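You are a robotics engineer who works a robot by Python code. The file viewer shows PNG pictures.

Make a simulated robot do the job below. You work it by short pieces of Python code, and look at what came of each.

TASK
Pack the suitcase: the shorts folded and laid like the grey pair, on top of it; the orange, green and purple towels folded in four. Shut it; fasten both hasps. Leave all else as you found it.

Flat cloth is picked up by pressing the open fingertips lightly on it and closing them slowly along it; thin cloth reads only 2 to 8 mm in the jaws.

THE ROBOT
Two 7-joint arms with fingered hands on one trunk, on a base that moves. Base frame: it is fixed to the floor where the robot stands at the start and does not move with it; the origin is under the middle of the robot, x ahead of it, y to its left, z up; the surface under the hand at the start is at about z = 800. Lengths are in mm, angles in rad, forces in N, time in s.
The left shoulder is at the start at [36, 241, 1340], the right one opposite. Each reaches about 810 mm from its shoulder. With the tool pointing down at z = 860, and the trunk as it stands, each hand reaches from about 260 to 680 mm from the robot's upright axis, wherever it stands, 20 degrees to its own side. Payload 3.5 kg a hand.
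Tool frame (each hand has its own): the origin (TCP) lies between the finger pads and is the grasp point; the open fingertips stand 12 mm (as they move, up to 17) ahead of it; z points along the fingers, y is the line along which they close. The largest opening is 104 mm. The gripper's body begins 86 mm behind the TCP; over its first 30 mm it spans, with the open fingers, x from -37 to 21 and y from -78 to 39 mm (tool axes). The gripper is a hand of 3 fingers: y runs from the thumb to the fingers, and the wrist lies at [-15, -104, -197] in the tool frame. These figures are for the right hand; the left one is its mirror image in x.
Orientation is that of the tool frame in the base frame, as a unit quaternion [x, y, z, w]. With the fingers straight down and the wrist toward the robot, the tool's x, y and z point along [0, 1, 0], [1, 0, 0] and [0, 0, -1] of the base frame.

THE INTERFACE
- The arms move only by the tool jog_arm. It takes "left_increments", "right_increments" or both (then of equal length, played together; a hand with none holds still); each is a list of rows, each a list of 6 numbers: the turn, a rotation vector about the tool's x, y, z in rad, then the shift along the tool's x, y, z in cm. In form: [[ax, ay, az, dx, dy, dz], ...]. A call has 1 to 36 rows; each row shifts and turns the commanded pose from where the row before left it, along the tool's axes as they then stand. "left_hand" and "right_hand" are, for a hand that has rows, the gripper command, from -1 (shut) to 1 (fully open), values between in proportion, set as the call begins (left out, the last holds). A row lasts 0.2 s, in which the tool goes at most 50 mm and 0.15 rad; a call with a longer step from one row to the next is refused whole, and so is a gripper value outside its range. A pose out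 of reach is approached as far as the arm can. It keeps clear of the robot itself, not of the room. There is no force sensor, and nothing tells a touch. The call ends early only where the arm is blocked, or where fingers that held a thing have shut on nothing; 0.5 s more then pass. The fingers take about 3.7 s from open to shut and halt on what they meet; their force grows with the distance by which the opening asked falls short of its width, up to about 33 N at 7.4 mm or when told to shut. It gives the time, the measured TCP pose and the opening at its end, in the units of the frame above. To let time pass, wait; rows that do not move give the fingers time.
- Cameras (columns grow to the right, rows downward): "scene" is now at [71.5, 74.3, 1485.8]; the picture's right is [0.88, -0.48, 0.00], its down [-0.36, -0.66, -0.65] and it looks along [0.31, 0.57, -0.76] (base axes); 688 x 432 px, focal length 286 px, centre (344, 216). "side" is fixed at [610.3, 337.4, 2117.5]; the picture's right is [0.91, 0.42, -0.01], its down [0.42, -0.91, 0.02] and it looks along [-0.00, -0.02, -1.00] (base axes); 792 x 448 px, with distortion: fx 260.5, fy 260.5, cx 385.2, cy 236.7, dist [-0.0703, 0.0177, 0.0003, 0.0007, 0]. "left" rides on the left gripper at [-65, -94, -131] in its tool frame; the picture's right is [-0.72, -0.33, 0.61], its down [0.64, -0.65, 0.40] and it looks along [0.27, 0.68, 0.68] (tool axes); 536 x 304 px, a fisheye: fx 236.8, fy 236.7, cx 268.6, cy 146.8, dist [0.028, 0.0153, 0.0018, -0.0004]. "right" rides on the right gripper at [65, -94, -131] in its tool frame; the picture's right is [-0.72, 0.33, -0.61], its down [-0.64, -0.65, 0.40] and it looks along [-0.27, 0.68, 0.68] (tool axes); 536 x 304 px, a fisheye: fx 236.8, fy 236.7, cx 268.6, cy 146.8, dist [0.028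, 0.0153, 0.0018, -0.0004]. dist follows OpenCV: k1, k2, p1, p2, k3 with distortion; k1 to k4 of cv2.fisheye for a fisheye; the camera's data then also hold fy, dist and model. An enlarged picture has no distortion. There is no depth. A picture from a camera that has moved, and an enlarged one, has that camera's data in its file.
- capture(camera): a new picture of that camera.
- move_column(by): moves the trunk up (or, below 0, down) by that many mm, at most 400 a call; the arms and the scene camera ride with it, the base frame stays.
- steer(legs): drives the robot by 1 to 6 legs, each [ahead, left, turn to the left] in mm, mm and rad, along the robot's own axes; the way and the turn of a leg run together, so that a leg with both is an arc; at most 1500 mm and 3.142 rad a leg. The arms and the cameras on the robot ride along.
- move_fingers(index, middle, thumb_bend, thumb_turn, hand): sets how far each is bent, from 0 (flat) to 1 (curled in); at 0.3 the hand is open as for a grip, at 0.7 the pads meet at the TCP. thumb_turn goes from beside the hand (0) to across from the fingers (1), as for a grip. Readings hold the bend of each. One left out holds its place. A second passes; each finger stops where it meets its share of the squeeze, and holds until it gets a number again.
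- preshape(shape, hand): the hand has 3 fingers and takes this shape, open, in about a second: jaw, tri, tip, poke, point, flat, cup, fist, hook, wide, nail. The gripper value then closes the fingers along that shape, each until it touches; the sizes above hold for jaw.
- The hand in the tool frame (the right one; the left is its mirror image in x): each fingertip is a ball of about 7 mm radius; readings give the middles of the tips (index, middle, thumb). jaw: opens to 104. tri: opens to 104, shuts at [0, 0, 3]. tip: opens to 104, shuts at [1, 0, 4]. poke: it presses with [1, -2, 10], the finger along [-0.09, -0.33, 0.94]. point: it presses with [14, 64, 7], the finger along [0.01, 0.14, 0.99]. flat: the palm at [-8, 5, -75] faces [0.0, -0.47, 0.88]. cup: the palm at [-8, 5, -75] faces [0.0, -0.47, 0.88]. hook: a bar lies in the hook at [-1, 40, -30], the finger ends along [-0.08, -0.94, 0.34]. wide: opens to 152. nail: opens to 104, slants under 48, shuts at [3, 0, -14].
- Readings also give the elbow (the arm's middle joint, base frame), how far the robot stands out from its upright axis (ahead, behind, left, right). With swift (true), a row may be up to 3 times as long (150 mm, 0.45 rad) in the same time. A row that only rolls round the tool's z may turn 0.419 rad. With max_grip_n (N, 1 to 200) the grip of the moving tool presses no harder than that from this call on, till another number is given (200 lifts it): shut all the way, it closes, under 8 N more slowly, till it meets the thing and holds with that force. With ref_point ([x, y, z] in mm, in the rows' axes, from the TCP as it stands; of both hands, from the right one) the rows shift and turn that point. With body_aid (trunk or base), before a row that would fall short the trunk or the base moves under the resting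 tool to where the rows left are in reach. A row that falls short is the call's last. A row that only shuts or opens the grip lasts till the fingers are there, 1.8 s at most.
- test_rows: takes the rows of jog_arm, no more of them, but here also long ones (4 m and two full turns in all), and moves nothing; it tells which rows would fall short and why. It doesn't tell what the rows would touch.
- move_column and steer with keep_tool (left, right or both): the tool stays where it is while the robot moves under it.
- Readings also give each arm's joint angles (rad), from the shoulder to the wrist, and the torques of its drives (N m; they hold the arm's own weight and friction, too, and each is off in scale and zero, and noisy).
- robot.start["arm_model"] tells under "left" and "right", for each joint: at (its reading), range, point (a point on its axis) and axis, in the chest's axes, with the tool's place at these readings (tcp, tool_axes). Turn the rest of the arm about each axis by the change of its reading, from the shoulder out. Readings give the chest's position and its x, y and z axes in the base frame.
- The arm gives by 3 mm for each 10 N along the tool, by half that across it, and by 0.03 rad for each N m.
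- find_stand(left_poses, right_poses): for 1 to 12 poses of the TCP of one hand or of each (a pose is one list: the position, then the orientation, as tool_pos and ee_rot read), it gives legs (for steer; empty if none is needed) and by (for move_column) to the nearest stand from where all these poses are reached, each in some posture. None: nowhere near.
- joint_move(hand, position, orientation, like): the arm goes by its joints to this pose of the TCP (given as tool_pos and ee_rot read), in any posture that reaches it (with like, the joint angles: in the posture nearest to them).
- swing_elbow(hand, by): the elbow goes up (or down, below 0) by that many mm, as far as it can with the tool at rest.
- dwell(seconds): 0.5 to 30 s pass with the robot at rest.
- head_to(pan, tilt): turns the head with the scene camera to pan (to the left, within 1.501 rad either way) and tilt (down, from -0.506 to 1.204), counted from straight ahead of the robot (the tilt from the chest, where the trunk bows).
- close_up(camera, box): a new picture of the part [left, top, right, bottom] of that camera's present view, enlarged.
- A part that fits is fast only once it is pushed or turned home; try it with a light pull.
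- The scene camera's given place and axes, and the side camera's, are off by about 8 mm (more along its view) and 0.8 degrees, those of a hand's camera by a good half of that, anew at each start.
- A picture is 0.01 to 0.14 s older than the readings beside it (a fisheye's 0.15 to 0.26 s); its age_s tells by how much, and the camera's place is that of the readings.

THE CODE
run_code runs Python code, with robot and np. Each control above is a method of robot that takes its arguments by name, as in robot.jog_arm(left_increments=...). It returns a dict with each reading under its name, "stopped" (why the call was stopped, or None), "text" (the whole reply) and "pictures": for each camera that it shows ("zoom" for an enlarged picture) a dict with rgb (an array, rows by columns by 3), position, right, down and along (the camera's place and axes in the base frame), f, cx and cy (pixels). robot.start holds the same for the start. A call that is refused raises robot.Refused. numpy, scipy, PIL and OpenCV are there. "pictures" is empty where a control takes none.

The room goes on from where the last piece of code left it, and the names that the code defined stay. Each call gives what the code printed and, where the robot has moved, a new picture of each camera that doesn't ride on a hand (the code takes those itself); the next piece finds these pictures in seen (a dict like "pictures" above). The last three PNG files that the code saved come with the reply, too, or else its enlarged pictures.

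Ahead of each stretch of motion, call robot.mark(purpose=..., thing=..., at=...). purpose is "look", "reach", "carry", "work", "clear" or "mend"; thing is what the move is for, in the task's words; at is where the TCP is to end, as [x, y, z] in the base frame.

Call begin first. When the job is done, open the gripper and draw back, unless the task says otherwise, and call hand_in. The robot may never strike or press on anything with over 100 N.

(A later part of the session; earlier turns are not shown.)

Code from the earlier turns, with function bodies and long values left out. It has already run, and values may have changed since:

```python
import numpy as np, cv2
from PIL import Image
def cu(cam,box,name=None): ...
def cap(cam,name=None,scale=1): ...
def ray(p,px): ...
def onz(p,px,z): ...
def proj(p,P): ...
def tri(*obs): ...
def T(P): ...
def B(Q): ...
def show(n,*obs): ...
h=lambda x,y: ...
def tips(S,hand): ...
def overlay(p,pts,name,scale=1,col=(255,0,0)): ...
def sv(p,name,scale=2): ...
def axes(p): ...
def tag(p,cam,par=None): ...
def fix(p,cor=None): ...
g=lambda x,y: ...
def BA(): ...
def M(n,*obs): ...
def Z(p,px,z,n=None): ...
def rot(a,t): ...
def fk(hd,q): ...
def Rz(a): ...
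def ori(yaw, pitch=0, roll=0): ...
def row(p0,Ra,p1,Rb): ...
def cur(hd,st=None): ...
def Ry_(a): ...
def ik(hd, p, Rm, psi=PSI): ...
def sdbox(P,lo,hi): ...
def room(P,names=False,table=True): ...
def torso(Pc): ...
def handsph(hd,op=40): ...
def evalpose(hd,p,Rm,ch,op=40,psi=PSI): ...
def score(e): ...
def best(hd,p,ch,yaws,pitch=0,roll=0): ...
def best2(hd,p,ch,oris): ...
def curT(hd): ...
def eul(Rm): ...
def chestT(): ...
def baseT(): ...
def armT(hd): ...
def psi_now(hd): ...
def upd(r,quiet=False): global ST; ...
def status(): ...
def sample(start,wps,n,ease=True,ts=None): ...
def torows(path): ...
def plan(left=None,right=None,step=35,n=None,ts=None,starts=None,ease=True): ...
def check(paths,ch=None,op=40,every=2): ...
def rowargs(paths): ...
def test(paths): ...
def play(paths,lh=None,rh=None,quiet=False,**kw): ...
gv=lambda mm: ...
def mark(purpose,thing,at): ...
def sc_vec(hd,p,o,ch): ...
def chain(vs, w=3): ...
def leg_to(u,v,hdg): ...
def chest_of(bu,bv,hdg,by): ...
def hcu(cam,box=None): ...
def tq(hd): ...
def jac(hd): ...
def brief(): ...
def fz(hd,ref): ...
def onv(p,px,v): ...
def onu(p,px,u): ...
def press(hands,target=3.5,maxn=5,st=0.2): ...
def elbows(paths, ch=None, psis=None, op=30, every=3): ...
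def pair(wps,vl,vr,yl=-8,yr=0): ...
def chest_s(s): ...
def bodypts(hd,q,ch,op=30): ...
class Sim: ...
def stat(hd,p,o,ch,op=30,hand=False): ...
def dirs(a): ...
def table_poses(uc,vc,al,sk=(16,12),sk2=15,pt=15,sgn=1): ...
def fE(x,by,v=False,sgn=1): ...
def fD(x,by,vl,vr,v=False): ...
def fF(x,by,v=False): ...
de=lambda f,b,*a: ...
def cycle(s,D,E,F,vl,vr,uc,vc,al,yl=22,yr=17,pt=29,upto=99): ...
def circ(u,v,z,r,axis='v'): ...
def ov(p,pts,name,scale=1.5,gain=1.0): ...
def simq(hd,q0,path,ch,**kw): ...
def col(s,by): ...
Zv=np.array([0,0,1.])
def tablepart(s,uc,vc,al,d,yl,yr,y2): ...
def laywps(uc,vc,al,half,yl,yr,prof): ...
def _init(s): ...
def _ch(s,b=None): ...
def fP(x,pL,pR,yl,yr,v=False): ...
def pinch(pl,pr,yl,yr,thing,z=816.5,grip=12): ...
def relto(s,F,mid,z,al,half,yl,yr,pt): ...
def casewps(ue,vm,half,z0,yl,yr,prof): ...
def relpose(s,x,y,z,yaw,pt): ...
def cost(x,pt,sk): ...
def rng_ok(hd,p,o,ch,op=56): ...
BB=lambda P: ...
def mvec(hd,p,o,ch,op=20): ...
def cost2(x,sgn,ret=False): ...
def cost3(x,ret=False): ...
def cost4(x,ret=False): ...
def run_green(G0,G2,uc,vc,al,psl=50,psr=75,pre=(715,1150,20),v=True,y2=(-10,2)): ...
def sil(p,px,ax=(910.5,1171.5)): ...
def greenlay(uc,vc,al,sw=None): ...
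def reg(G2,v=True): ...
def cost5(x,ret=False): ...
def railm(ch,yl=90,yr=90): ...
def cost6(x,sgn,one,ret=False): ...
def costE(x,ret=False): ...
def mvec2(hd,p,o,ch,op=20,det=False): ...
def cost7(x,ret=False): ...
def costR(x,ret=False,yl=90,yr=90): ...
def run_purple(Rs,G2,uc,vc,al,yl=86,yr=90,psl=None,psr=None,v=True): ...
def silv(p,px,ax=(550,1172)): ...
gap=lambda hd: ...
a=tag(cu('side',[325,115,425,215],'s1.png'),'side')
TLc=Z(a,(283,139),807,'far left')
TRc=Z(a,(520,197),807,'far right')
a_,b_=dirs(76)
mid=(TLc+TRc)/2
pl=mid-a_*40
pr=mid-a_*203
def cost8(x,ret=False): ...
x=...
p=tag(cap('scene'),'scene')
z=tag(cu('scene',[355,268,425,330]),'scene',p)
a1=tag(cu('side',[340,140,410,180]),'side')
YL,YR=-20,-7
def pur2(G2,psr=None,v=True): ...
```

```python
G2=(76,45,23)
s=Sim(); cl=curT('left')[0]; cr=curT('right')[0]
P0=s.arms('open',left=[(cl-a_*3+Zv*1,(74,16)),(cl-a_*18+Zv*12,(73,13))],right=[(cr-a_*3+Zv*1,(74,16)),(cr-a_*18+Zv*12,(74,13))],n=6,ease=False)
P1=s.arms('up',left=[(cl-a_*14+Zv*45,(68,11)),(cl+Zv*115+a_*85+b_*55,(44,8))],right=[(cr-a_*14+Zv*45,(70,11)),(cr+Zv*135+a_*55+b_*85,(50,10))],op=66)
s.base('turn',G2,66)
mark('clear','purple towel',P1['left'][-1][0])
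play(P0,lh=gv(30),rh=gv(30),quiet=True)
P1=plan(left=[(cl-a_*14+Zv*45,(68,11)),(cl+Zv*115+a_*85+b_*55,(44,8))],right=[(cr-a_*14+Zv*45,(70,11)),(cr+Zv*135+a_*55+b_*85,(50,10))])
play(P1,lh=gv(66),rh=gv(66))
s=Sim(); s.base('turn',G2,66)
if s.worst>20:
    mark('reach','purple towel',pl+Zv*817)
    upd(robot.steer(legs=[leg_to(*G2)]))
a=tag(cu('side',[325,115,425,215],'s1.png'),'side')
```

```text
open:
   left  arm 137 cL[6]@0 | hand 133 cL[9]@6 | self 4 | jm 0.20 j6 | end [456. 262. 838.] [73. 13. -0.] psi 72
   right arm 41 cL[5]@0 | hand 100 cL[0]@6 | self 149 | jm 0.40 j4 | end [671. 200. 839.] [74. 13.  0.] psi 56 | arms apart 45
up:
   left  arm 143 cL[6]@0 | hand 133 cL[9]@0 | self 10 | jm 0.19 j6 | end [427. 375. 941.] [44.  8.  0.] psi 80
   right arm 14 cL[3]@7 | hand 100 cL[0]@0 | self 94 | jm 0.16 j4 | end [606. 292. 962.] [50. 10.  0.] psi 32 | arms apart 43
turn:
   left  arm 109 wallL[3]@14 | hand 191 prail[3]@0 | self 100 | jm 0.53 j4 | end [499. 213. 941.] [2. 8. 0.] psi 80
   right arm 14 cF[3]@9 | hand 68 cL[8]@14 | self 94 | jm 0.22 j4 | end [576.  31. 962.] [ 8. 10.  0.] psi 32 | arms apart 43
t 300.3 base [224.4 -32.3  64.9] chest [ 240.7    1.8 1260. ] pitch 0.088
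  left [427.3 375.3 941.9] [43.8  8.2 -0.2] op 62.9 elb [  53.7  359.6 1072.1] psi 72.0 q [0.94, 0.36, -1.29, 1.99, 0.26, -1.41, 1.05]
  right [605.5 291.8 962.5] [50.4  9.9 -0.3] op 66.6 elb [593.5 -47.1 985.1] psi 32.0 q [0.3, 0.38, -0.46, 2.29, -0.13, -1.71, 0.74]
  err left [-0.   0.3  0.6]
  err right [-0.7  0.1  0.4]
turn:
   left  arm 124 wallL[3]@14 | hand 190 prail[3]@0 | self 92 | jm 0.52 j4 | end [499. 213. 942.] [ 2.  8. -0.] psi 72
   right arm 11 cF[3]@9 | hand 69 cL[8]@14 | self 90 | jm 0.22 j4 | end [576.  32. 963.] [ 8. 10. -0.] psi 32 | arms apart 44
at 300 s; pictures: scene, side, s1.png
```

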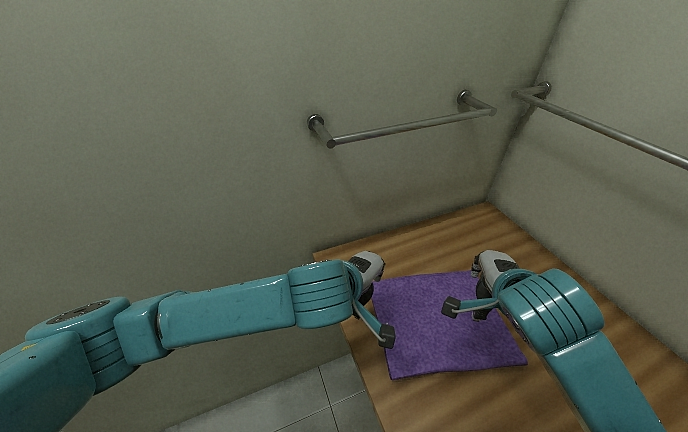

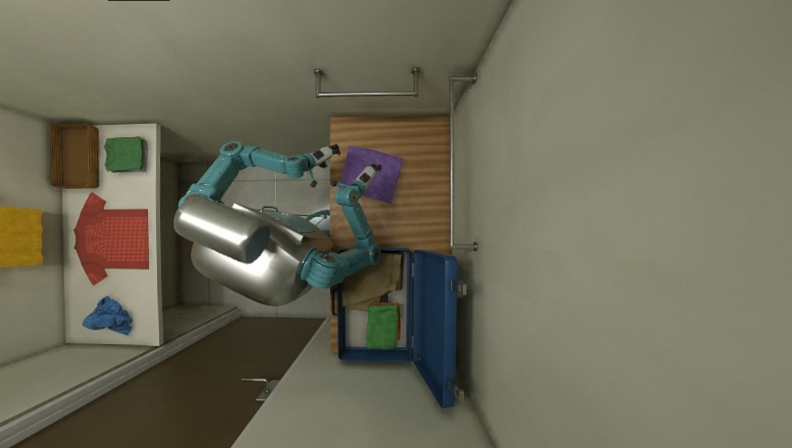

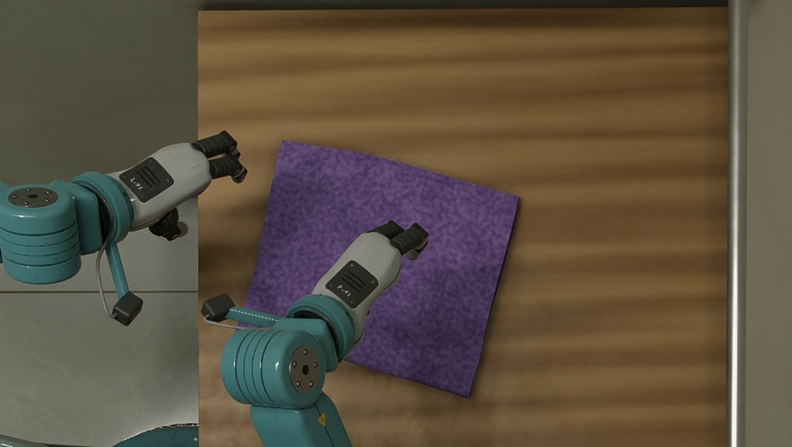

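```python
s=Sim(); s.swing('right',58); s.base('turn',G2,66)
s.arms('down',left=[(pl+Zv*880+[-5,-10,0],(YL+6,0)),(pl+Zv*817,(YL,0))],right=[(pr+Zv*885+[0,-35,0],(YR+4,0)),(pr+Zv*817,(YR,0))],op=66)
mark('reach','purple towel',pl+Zv*817)
upd(robot.swing_elbow(hand='right',by=70))
s=Sim(); s.base('turn',G2,66)
if s.worst>20:
    upd(robot.steer(legs=[leg_to(*G2)]))
a=tag(cu('side',[325,115,425,215],'s1.png'),'side')
```

```text
swing right dz 68.31200814941626
turn:
   left  arm 124 wallL[3]@14 | hand 190 prail[3]@0 | self 92 | jm 0.52 j4 | end [499. 213. 942.] [ 2.  8. -0.] psi 72
   right arm 53 lid1[3]@0 | hand 69 cL[8]@14 | self 122 | jm 0.22 j4 | end [576.  32. 963.] [ 8. 10. -0.] psi 59 | arms apart 44
down:
   left  arm 65 prail[5]@8 | hand 122 prail[0]@8 | self 82 | jm 0.40 j4 | end [607. 410. 817.] [-20.  -0.   0.] psi 64
   right arm 62 cF[3]@5 | hand 69 cL[8]@0 | self 12 | jm 0.17 j6 | end [568. 252. 817.] [-7. -0.  0.] psi 52 | arms apart 8
t 301.4 base [224.5 -32.2  64.9] chest [ 240.7    1.8 1259.9] pitch 0.088
  left [427.5 375.2 942.1] [43.8  8.2 -0.2] op 62.9 elb [  53.7  359.6 1072. ] psi 72.0 q [0.94, 0.36, -1.29, 1.99, 0.26, -1.41, 1.05]
  right [605.6 291.8 962.2] [50.4  9.9 -0.3] op 66.6 elb [ 689.3  -37.2 1057.1] psi 59.99999999999999 q [0.6, 0.72, -0.85, 2.29, 0.1, -1.71, 1.2]
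turn:
   left  arm 124 wallL[3]@14 | hand 190 prail[3]@0 | self 92 | jm 0.52 j4 | end [499. 213. 942.] [ 2.  8. -0.] psi 72
   right arm 51 lid1[3]@0 | hand 69 cL[8]@14 | self 122 | jm 0.22 j4 | end [576.  32. 962.] [ 8. 10. -0.] psi 59 | arms apart 44
t 303.6 base [79.6 49.9 22.9] chest [ 107.6   63.1 1259.9] pitch 0.088
  left [496.3 215.6 942. ] [ 1.8  8.2 -0.2] op 62.9 elb [ 208.   454.1 1071.8] psi 72.0 q [0.94, 0.36, -1.29, 1.99, 0.26, -1.42, 1.05]
  right [573.   34.4 962.2] [ 8.3  9.9 -0.2] op 66.6 elb [ 414.9 -266.2 1057.3] psi 59.99999999999999 q [0.6, 0.72, -0.85, 2.29, 0.11, -1.71, 1.2]
at 304 s; pictures: scene, side, s1.png
```

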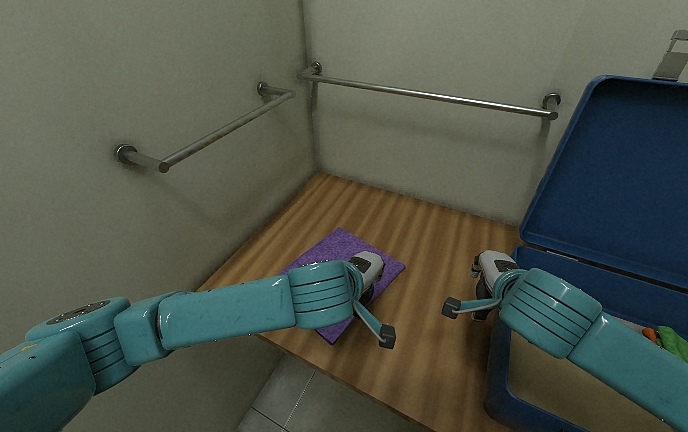

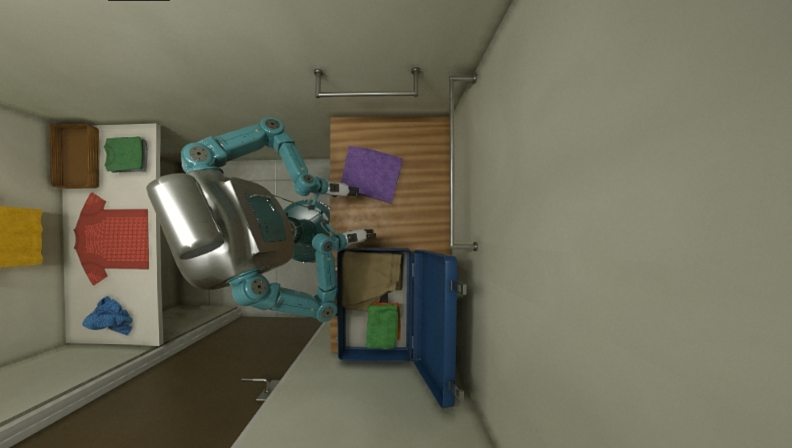

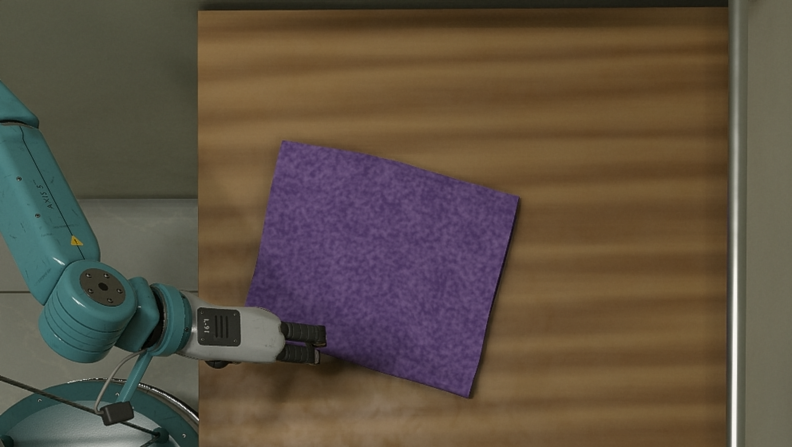

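```python
A_=Z(a,(282,140),807,'far left'); B_=Z(a,(520,197),807,'far right'); C_=Z(a,(470,397),808,'near right'); D_=Z(a,(246,305),807,'left near'); E_=Z(a,(350,361),809,'fold'); H_=Z(a,(401,161),807,'hem mid')
dl=(A_-D_)/np.linalg.norm(A_-D_); dr=(B_-C_)/np.linalg.norm(B_-C_); a_=(dl+dr)/2; a_[2]=0; a_/=np.linalg.norm(a_); b_=np.array([-a_[1],a_[0],0]); print(np.degrees(np.arctan2(a_[1],a_[0])))
mid=(A_+B_)/2; mid[2]=0; L_=(mid-E_)@a_; print('length',L_)
pl=mid-a_*41+b_*2; pr=mid-a_*205+b_*2; print(pl,pr)
YL,YR=-20,-8
s=Sim()
wl=[(pl+Zv*885+[-12,-25,0],(YL+5,1)),(pl+Zv*850,(YL,0))]; wr=[(pr+Zv*890+[0,-35,0],(YR+4,1)),(pr+Zv*850,(YR,0))]
P8=s.arms('over',left=wl,right=wr,op=66)
t_=test(plan(left=wl+[(pl+Zv*815,(YL,0))],right=wr+[(pr+Zv*815,(YR,0))])); print(t_)
if 'every row' in t_:
    play(P8)
    a=tag(cu('side',[325,115,425,215],'s0.png'),'side')
    pinch(pl[:2],pr[:2],YL,YR,'purple towel')
    pl_=hcu('left'); pr_=hcu('right'); sv(pl_,'l.png',1.5); sv(pr_,'r.png',1.5)
```

```text
far left [480.8 480.8 807. ]
far right [752.3 415.1 807. ]
near right [696.  188.1 808. ]
left near [439.3 293.4 807. ]
fold [558.8 229.1 809. ]
hem mid [616.8 456.4 807. ]
76.78030806268171
length 226.25016160581822
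[605.2 408.5   0. ] [567.7 248.8   0. ]
over:
   left  arm 69 prail[5]@7 | hand 130 prail[0]@7 | self 91 | jm 0.52 j4 | end [605. 408. 850.] [-20.  -0.   0.] psi 68
   right arm 59 cF[3]@4 | hand 71 cL[8]@0 | self 17 | jm 0.18 j6 | end [568. 249. 850.] [-8. -0.  0.] psi 48 | arms apart 7
every row is in reach
t 306.0 base [79.8 49.6 22.9] chest [ 108.3   62.1 1259.9] pitch 0.088
  left [605.5 407.3 850.1] [-20.    0.    0.2] op 62.9 elb [ 241.   459.5 1116.2] psi 72.0 q [1.12, 0.34, -1.22, 0.88, 1.29, -0.75, -0.36]
  right [568.1 247.3 848.7] [-7.9 -0.  -0.2] op 66.6 elb [ 403.6  -26.3 1051.8] psi 52.0 q [0.86, -0.06, -1.1, 1.19, 0.0, -1.61, 1.52]
  err left [ 0.2 -1.2  0.1]
  err right [ 0.4 -1.5 -1.3]
[(array([605.1, 408.4, 817.9]), 2.7), (array([568.5, 249.7, 817.8]), 4.6)]
left [605.7 407.4 819.3] [-20.2  -0.1  -0.2] op 0.0 [[-7.4, 2.7, 3.7], [10.1, 5.4, 4.6], [0.0, -17.9, 5.0]] [10.0, 1.26, 2.34, 2.16, -0.19, 0.1, -0.02]
right [568.6 250.4 818.6] [-8.4 -0.2  0.6] op 0.0 [[9.0, 0.6, 3.7], [-10.8, 3.8, 5.2], [-0.2, -19.3, 4.4]] [10.06, -0.95, 3.83, 2.79, 0.05, -0.28, 0.0]
l.png (304, 536, 3) 236.8
r.png (304, 536, 3) 236.8
at 313 s; pictures: scene, side, s0.png, l.png, r.png
```

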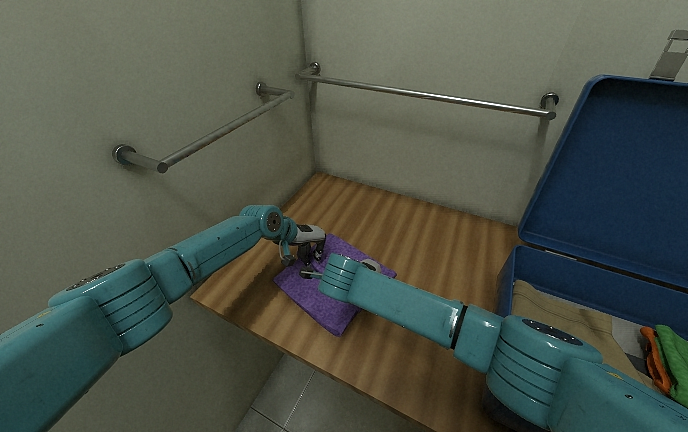

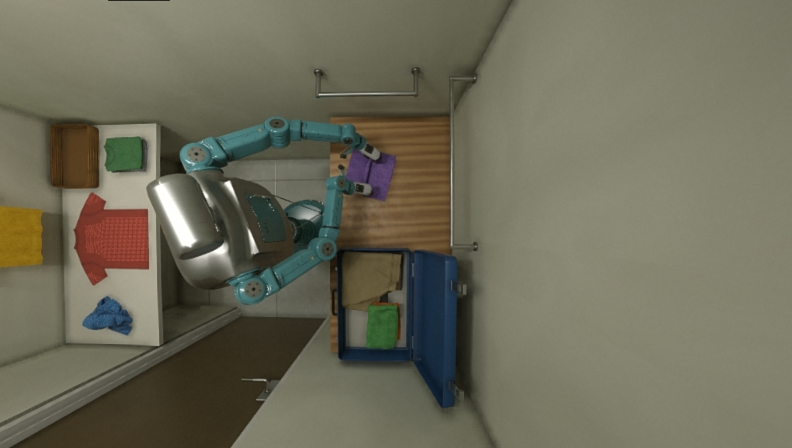

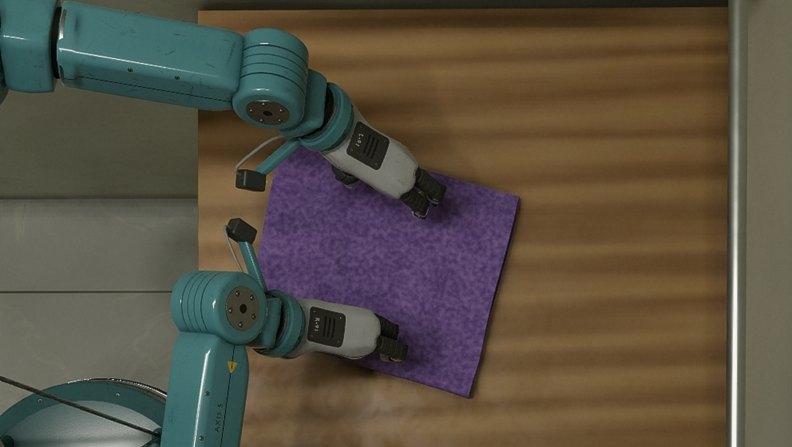

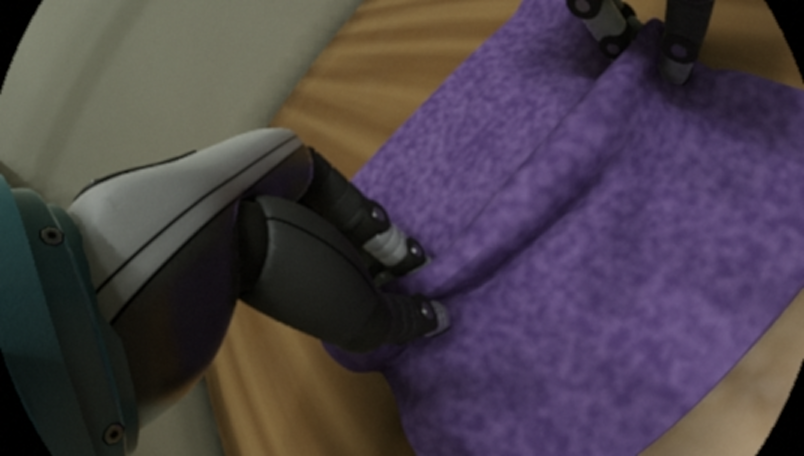

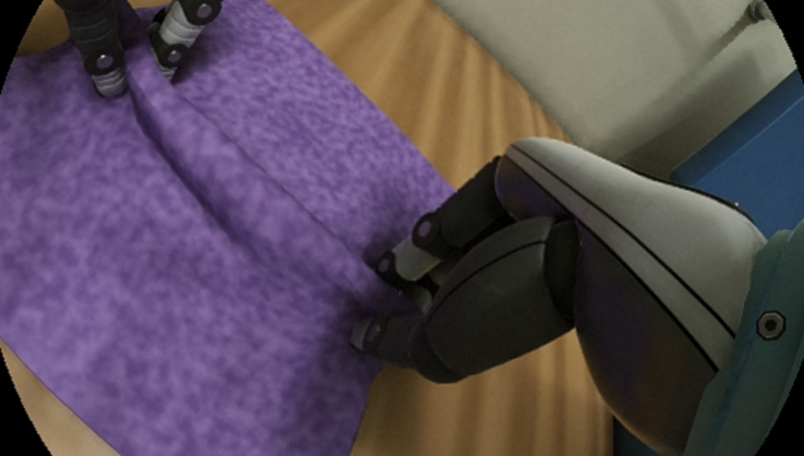

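```python
F=(196,-22,-31)
cl=curT('left')[0]; cr=curT('right')[0]
s=Sim()
wl=[(cl+Zv*55+[0,-4,0],(YL,3)),(cl+Zv*125+[2,-30,0],(YL+5,10)),relpose(s,540,42,1075,-4,26)]; wr=[(cr+Zv*55+[0,-4,0],(YR,3)),(cr+Zv*125+[12,-32,0],(YR+5,10)),relpose(s,545,-120,1075,9,26)]
PL=s.arms('lift',left=wl,right=wr,op=10,step=26); print([round(np.linalg.norm(l[0]-r[0])) for l,r in zip(PL['left'],PL['right'])]); print(test(PL))
s.swing('right',36)
s.base('turn',F,10)
def stackwps(prof,zl=22): 
    W=casewps(765,-420,81,846,-22,-11,prof); W['left']=[((p[0],p[1],p[2]+zl),o) for p,o in W['left']]; return W
s.arms('in',**stackwps([(55,200,25),(0,136,22)]),op=10)
s.arms('lay',**stackwps([(6,116,21),(42,102,20),(82,92,18),(118,72,16),(144,50,15),(156,32,14)]),op=10)
```

```text
lift:
   left  arm 51 prail[5]@5 | hand 101 prail[0]@6 | self 83 | jm 0.41 j4 | end [ 561.  298. 1075.] [19. 26.  0.] psi 68
   right arm 96 cL[3]@0 | hand 227 cL[8]@12 | self 29 | jm 0.20 j6 | end [ 628.  151. 1075.] [32. 26.  0.] psi 80 | arms apart 5
[161, 161, 161, 161, 161, 161, 161, 160, 158, 156, 155, 155, 156, 158, 160, 162]
every row is in reach
swing right dz -133.25086687969832
turn:
   left  arm 97 prail[3]@3 | hand 93 lid1[5]@10 | self 96 | jm 0.42 j6 | end [ 680. -264. 1075.] [-35.  26.   0.] psi 68
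   right arm 56 cF[3]@0 | hand 110 lid1[5]@6 | self 85 | jm 0.38 j4 | end [ 601. -405. 1075.] [-22.  26.   0.] psi 36 | arms apart 18
in:
   left  arm 146 cL[3]@9 | hand 8 lid1[5]@9 | self 55 | jm 0.40 j6 | end [ 765. -339. 1004.] [-22.  22.   0.] psi 64
   right arm 25 doorh[3]@4 | hand 8 lid1[4]@9 | self 74 | jm 0.38 j4 | end [ 765. -501.  982.] [-11.  22.   0.] psi 36 | arms apart 7
lay:
   left  arm 87 cL[3]@8 | hand 8 lid1[5]@0 | self 23 | jm 0.34 j2 | end [ 609. -339.  900.] [-22.  14.   0.] psi 64
   right arm 31 doorh[3]@6 | hand 8 lid1[4]@0 | self 73 | jm 0.56 j2 | end [ 609. -501.  878.] [-11.  14.   0.] psi 40 | arms apart 23
at 313 s; pictures: scene, side
```

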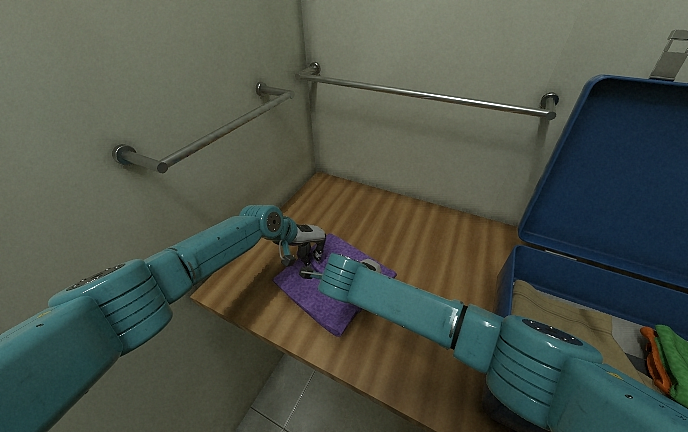

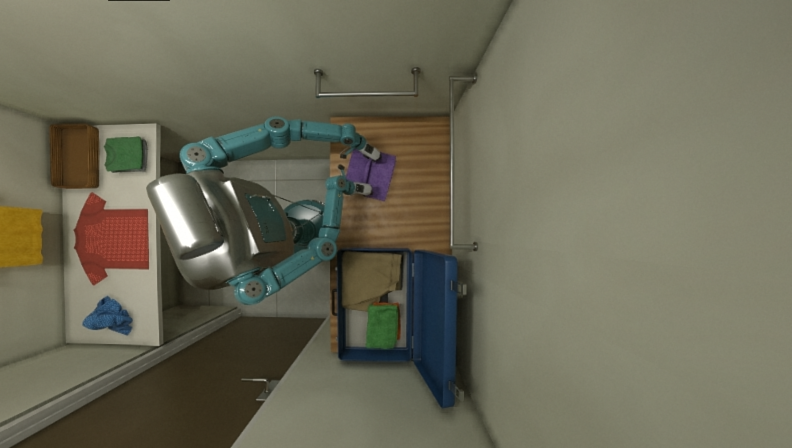

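```python
p=tag(cap('scene'),'scene'); z=tag(cu('scene',[590,300,688,410]),'scene',p); Image.fromarray(np.clip(z['rgb']*1.5,0,255).astype(np.uint8)).save('z.png')
a=tag(cu('side',[345,285,420,360]),'side'); Image.fromarray(np.clip(a['rgb']*1.4,0,255).astype(np.uint8)).save('s1.png')
```

```text
at 313 s; pictures: z.png, s1.png
```

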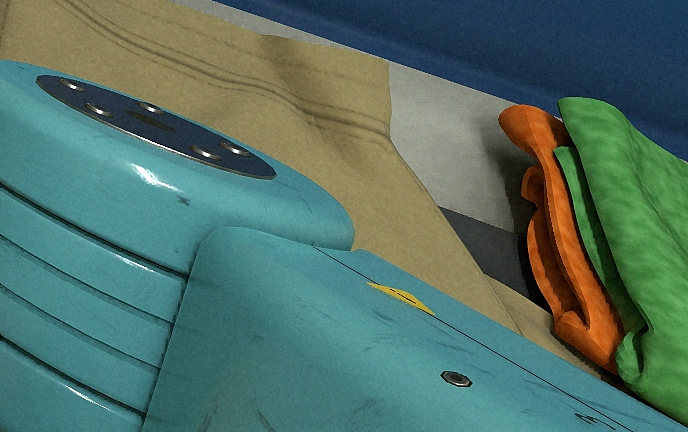

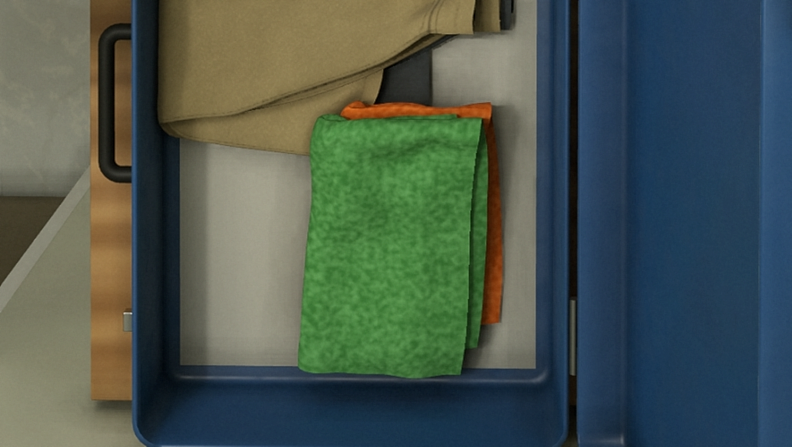

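```python
wl[-1]=relpose(Sim(),540,42,1075,-6,26); wr[-1]=relpose(Sim(),545,-120,1075,10,26)
PL=plan(left=wl,right=wr,step=26)
mark('carry','purple towel',(609,-420,880))
play(PL); brief()
pl_=hcu('left'); pr_=hcu('right'); sv(pl_,'l.png',1.5); sv(pr_,'r.png',1.5)
s=Sim(); s.swing('right',36); s.base('turn',F,10)
```

```text
t 316.4 base [79.8 49.6 22.9] chest [ 108.3   62.3 1260.2] pitch 0.088
  left [ 560.2  298.8 1072.8] [17.2 25.9 -0.4] op 0.0 elb [ 225.8  471.4 1109.5] psi 68.0 q [1.08, 0.39, -1.12, 2.03, 0.1, -1.54, 1.12]
  right [ 627.6  151.7 1072.8] [33.  26.  -0.4] op 0.0 elb [ 498.7 -236.3 1173.7] psi 80.0 q [1.26, 0.76, -1.31, 2.13, 0.3, -1.27, 1.24]
  err left [-0.8  0.6 -2.2]
  err right [-1.   0.8 -2.2]
left [ 560.2  298.8 1072.8] [17.2 25.9 -0.4] op 0.0 [[-8.5, 4.0, 5.7], [11.0, 6.9, 6.2], [2.0, -15.7, 3.9]] [9.85, -0.12, 4.96, 2.58, -0.86, -0.12, -0.04]
right [ 627.6  151.7 1072.8] [33.  26.  -0.4] op 0.0 [[9.0, 0.6, 3.7], [-10.1, 3.4, 4.5], [3.5, -18.3, 3.6]] [12.06, 3.93, 7.17, 1.16, -1.06, -0.14, 0.06]
l.png (304, 536, 3) 236.8
r.png (304, 536, 3) 236.8
swing right dz -148.0667622911809
turn:
   left  arm 86 prail[3]@3 | hand 92 lid1[5]@10 | self 102 | jm 0.46 j6 | end [ 681. -263. 1073.] [-37.  26.  -0.] psi 68
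   right arm 55 cF[3]@0 | hand 109 lid1[5]@6 | self 86 | jm 0.38 j4 | end [ 601. -405. 1072.] [-21.  26.  -0.] psi 36 | arms apart 26
at 317 s; pictures: scene, side, l.png, r.png
```

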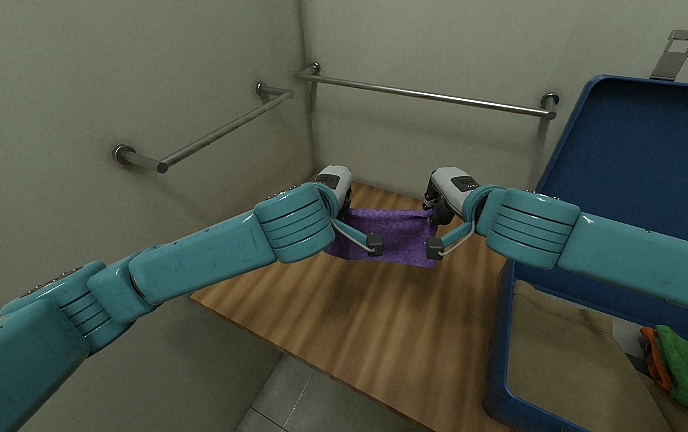

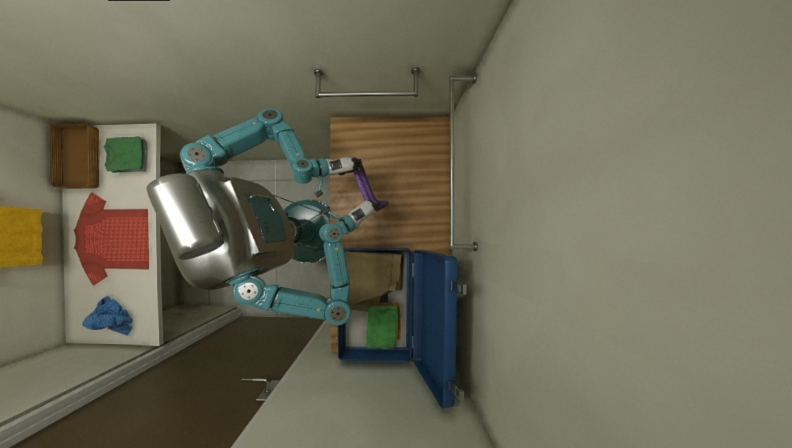

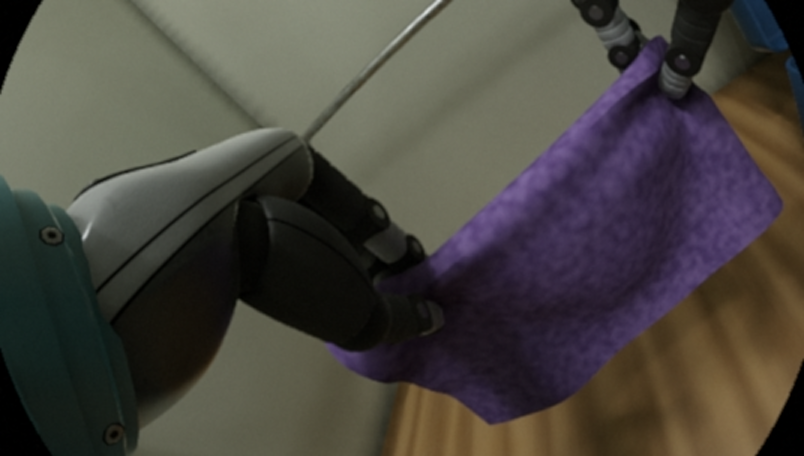

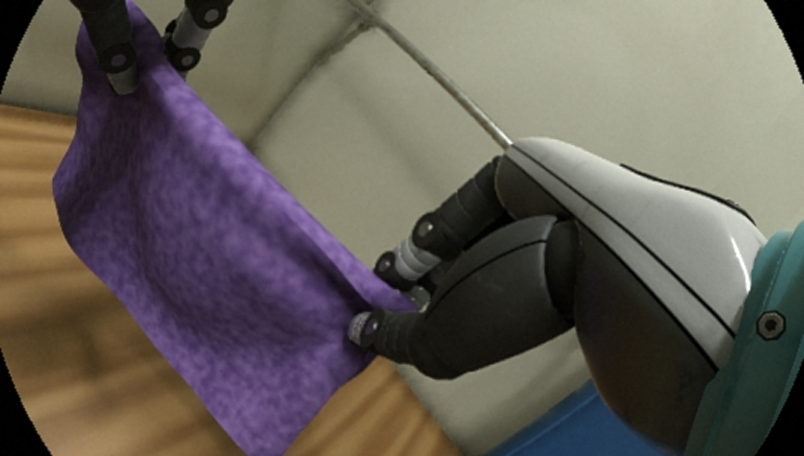

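```python
upd(robot.swing_elbow(hand='right',by=-150),True)
s=Sim(); s.base('turn',F,10)
assert s.worst>20
upd(robot.steer(legs=[leg_to(*F)]))
def stackwps(prof,zl=18): 
    W=casewps(765,-418,81,848,-21,-9,prof); W['left']=[((p[0],p[1],p[2]+zl),o) for p,o in W['left']]; return W
s=Sim()
P=s.arms('in',**stackwps([(55,198,25),(0,140,22)]),op=10,step=24)
t_=test(P); print(t_)
assert s.worst>15 and 'every row' in t_
play(P); brief()
a=tag(cu('side',[335,280,425,375],'s1.png'),'side')
pl_=hcu('left'); pr_=hcu('right'); sv(pl_,'l.png',1.5); sv(pr_,'r.png',1.5)
```

```text
turn:
   left  arm 86 prail[3]@3 | hand 91 lid1[5]@10 | self 102 | jm 0.46 j6 | end [ 681. -263. 1073.] [-37.  26.  -0.] psi 68
   right arm 54 cF[3]@0 | hand 110 lid1[5]@6 | self 85 | jm 0.38 j4 | end [ 601. -404. 1072.] [-21.  26.  -0.] psi 36 | arms apart 25
t 322.2 base [193.5 -21.5 -30.6] chest [ 222.3  -36.5 1259.8] pitch 0.088
  left [ 680.2 -261.3 1073. ] [-36.4  25.8  -0.4] op 0.0 elb [ 621.7  110.6 1109.1] psi 68.0 q [1.08, 0.39, -1.12, 2.03, 0.11, -1.54, 1.12]
  right [ 601.2 -402.7 1072.7] [-20.8  26.   -0.4] op 0.0 elb [ 222.3 -415.2 1025. ] psi 36.0 q [0.64, 0.33, -0.53, 2.13, 0.11, -1.42, 0.52]
in:
   left  arm 155 cL[3]@12 | hand 8 lid1[5]@12 | self 57 | jm 0.40 j6 | end [ 765. -337. 1006.] [-21.  22.   0.] psi 68
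   right arm 24 doorh[3]@5 | hand 8 lid1[4]@12 | self 76 | jm 0.38 j4 | end [ 765. -499.  988.] [-9. 22.  0.] psi 36 | arms apart 12
every row is in reach
t 325.6 base [193.6 -21.6 -30.6] chest [ 222.   -37.3 1259.7] pitch 0.088
  left [ 764.2 -339.4 1007.1] [-20.9  22.1   0.2] op 0.0 elb [ 587.7   12.2 1118.5] psi 64.0 q [1.14, 0.05, -1.14, 1.26, -0.02, -1.36, 1.23]
  right [ 764.5 -499.6  987.3] [-9.  22.   0.3] op 0.0 elb [ 324.4 -415.1 1108.4] psi 32.0 q [1.06, 0.16, -0.56, 0.9, 0.63, -0.71, -0.09]
  err left [-0.8 -2.4  1.1]
  err right [-0.5 -0.6 -0.7]
left [ 764.2 -339.4 1007.1] [-20.9  22.1   0.2] op 0.0 [[-7.5, 5.0, 4.6], [11.1, 5.6, 5.1], [-0.7, -16.5, 3.8]] [11.24, -0.88, 4.14, 4.36, -0.9, -0.12, -0.02]
right [ 764.5 -499.6  987.3] [-9.  22.   0.3] op 0.0 [[9.0, -0.6, 2.6], [-11.4, 2.4, 4.0], [-0.5, -17.3, 4.5]] [16.96, 2.61, 4.44, 5.05, -0.56, 1.01, -0.01]
l.png (304, 536, 3) 236.8
r.png (304, 536, 3) 236.8
at 327 s; pictures: scene, side, s1.png, l.png, r.png
```

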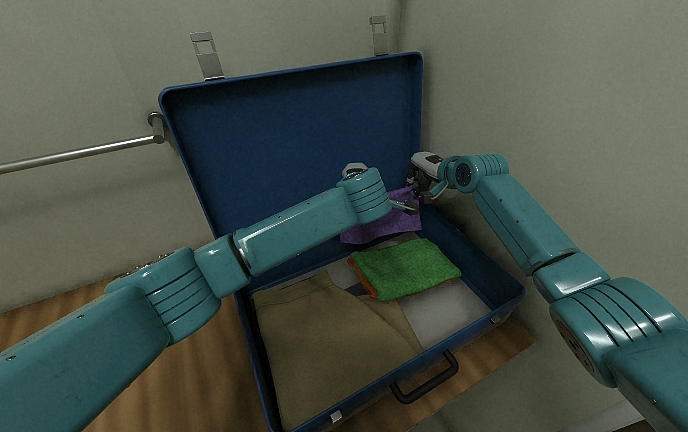

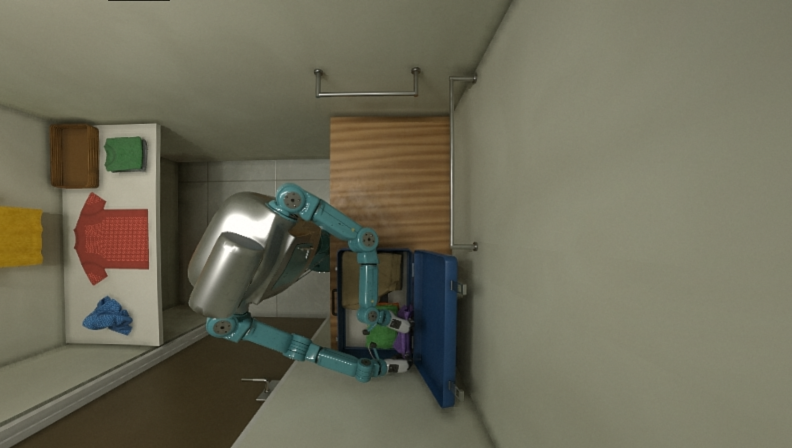

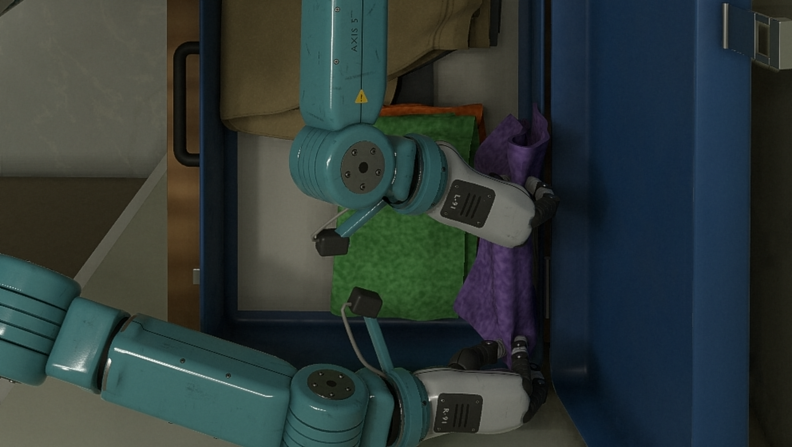

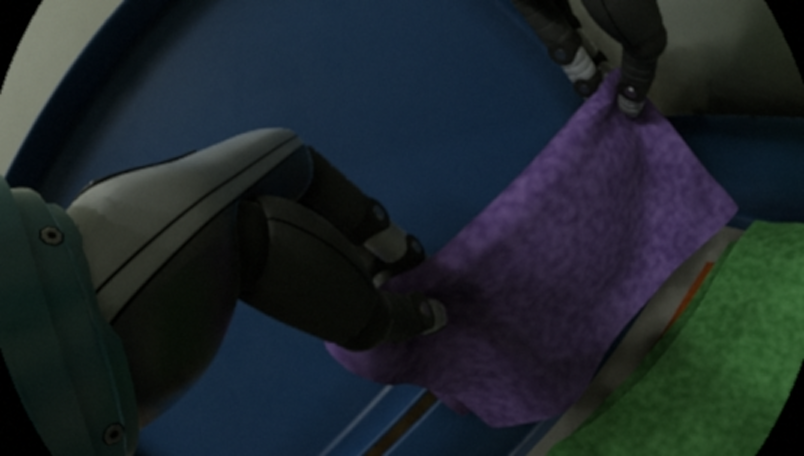

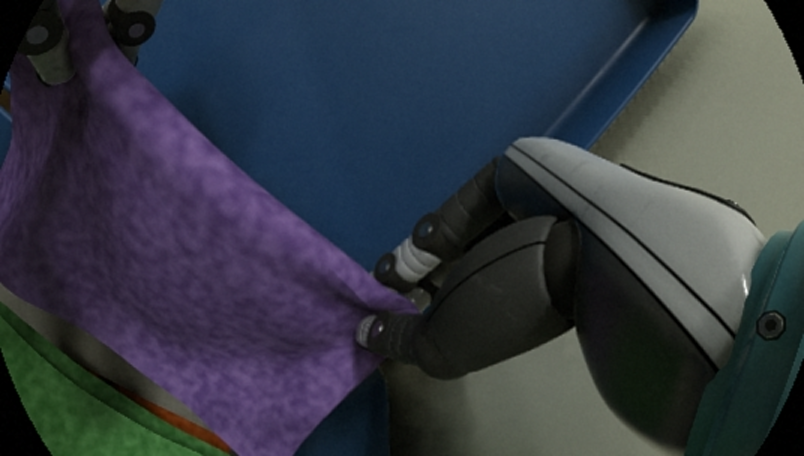

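```python
p=tag(cap('scene'),'scene'); z=tag(cu('scene',[325,170,475,305]),'scene',p); Image.fromarray(np.clip(z['rgb']*1.6,0,255).astype(np.uint8)).save('z.png')
M('front-right corner',(a,(454,306)),(pl_,g(738,208)))
M('front-left bulge',(a,(475,153)),(pl_,g(548,420)))
M('front-left corner',(a,(511,114)),(pl_,g(494,427)))
M('green back-right',(a,(458,318)),(pl_,g(752,222)))
```

```text
front-right corner [ 700.9 -497.3  894.3] [1.1, 1.1]
front-left bulge [ 721.2 -329.9  912.8] [1.7, 1.7]
front-left corner [ 759.8 -297.7  890.7] [0.0, 0.0]
green back-right [ 707.5 -532.4  838.6] [2.1, 2.1]
at 327 s; pictures: z.png
```

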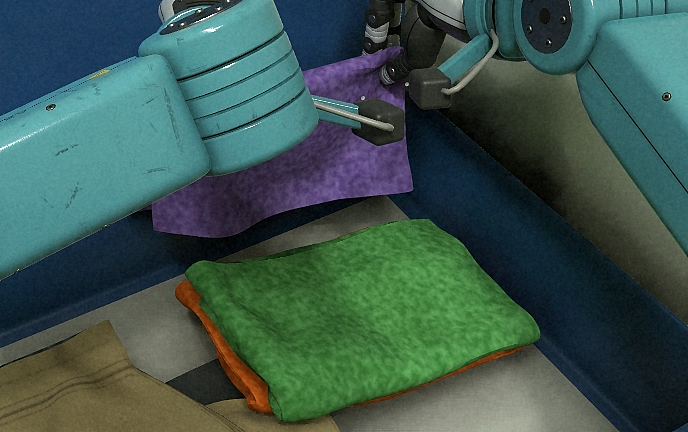

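```python
us=[770,769,735,701,665,635,612,600]; zr=[950,929,938,942,936,918,892,875]; zl=[976,960,965,968,960,941,915,898]; pts=[22,22,21,20,18,16,15,14]
W=dict(left=[((u_,-338,z_),(-21,pt)) for u_,z_,pt in zip(us,zl,pts)],right=[((u_,-499,z_),(-9,pt)) for u_,z_,pt in zip(us,zr,pts)])
s=Sim(); P=s.arms('lay',**W,op=10,step=16)
t_=test(P); print(len(P['left']),t_)
assert s.worst>15 and 'every row' in t_
play(P); brief()
a=tag(cu('side',[335,280,425,375],'s1.png'),'side')
pl_=hcu('left'); pr_=hcu('right'); sv(pl_,'l.png',1.5); sv(pr_,'r.png',1.5)
```

```text
lay:
   left  arm 88 cL[3]@23 | hand 2 lid1[4]@4 | self 22 | jm 0.33 j2 | end [ 600. -338.  898.] [-21.  14.   0.] psi 64
   right arm 41 wallR[6]@23 | hand 3 lid1[4]@4 | self 65 | jm 0.37 j4 | end [ 600. -499.  875.] [-9. 14.  0.] psi 32 | arms apart 23
24 every row is in reach
t 331.9 base [193.6 -21.6 -30.6] chest [ 222.4  -37.2 1259.1] pitch 0.089
  left [ 600.8 -338.1  898.9] [-20.8  14.1  -0.5] op 0.0 elb [ 547.7   -1.7 1079.3] psi 76.0 q [1.01, -0.05, -1.46, 1.4, 0.02, -1.58, 1.58]
  right [ 600.7 -499.   875.6] [-9.1 14.1 -0.3] op 0.0 elb [ 176.7 -436.6 1023.3] psi 40.0 q [0.55, 0.48, -0.49, 1.51, 0.58, -0.83, 0.04]
  err left [ 0.8 -0.1  0.9]
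  err right [0.7 0.  0.6]
left [ 600.8 -338.1  898.9] [-20.8  14.1  -0.5] op 0.0 [[-8.3, 4.1, 5.1], [11.7, 5.6, 4.3], [-0.7, -16.5, 3.8]] [8.94, -4.14, 3.86, 3.67, -0.41, -0.52, -0.1]
right [ 600.7 -499.   875.6] [-9.1 14.1 -0.3] op 0.0 [[9.2, -0.6, 3.3], [-11.4, 2.4, 4.0], [-0.5, -17.3, 4.5]] [10.74, 5.81, 5.82, 3.52, -0.9, 0.56, -0.12]
l.png (304, 536, 3) 236.8
r.png (304, 536, 3) 236.8
at 332 s; pictures: scene, side, s1.png, l.png, r.png
```

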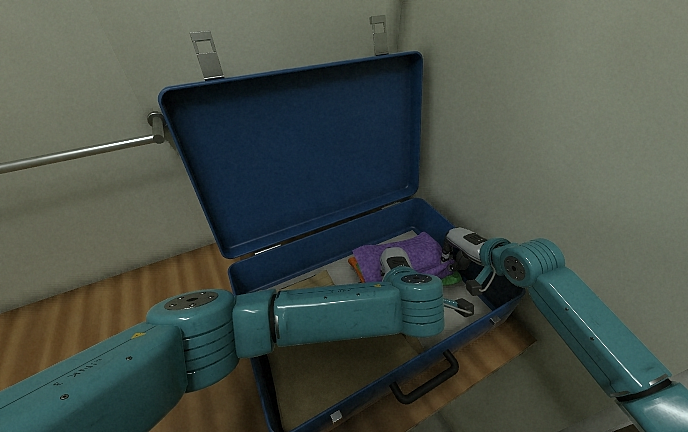

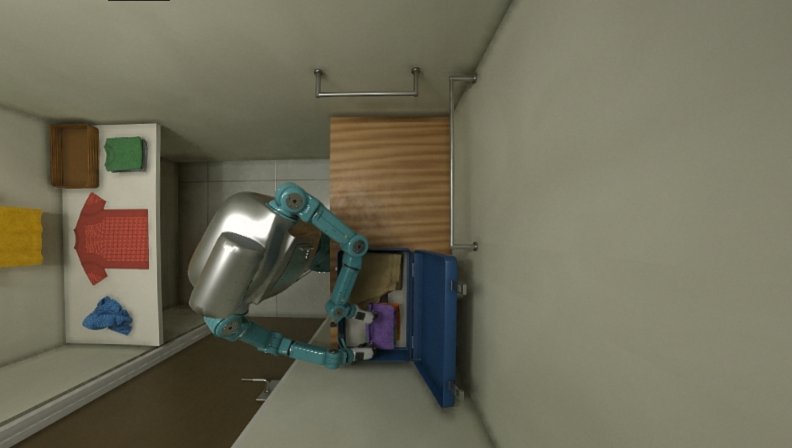

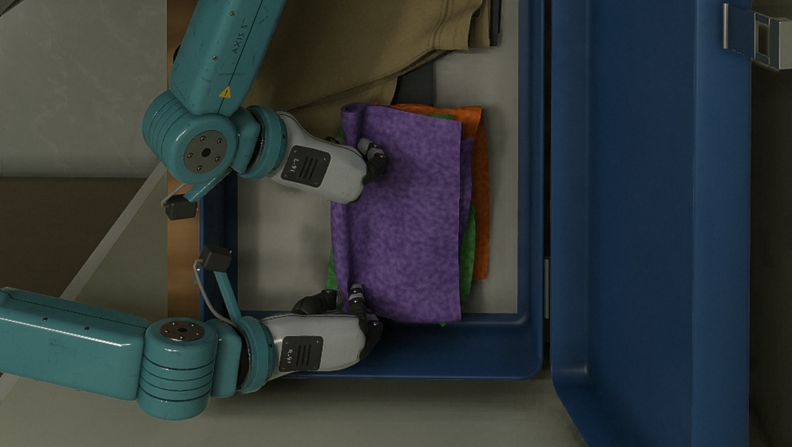

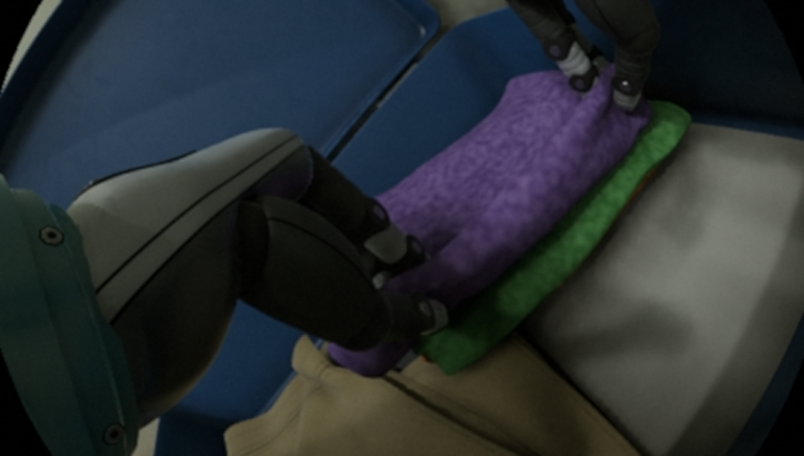

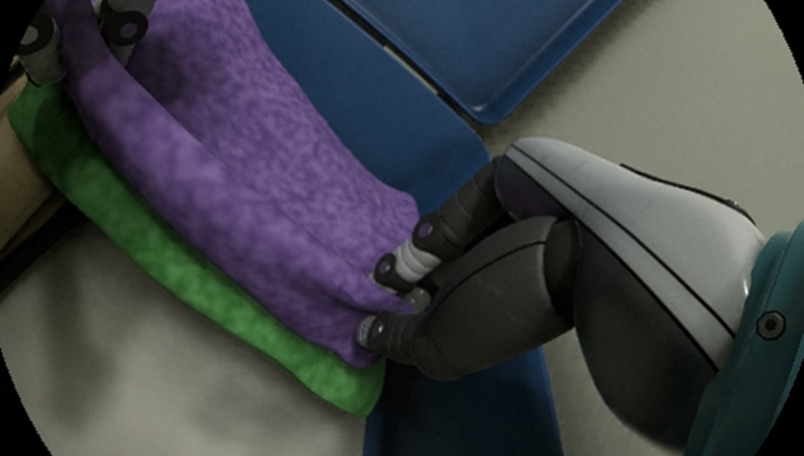

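```python
def br(q,name,gain=1.6): Image.fromarray(np.clip(q['rgb']*gain,0,255).astype(np.uint8)).save(name)
p=tag(cap('scene'),'scene'); z=tag(cu('scene',[340,215,480,305]),'scene',p); br(z,'z.png')
a1=tag(cu('side',[358,300,410,355]),'side'); br(a1,'s1.png')
zl=hcu('left',[310,20,480,150]); br(zl,'l.png',2.0)
```

```text
at 332 s; pictures: z.png, s1.png, l.png
```

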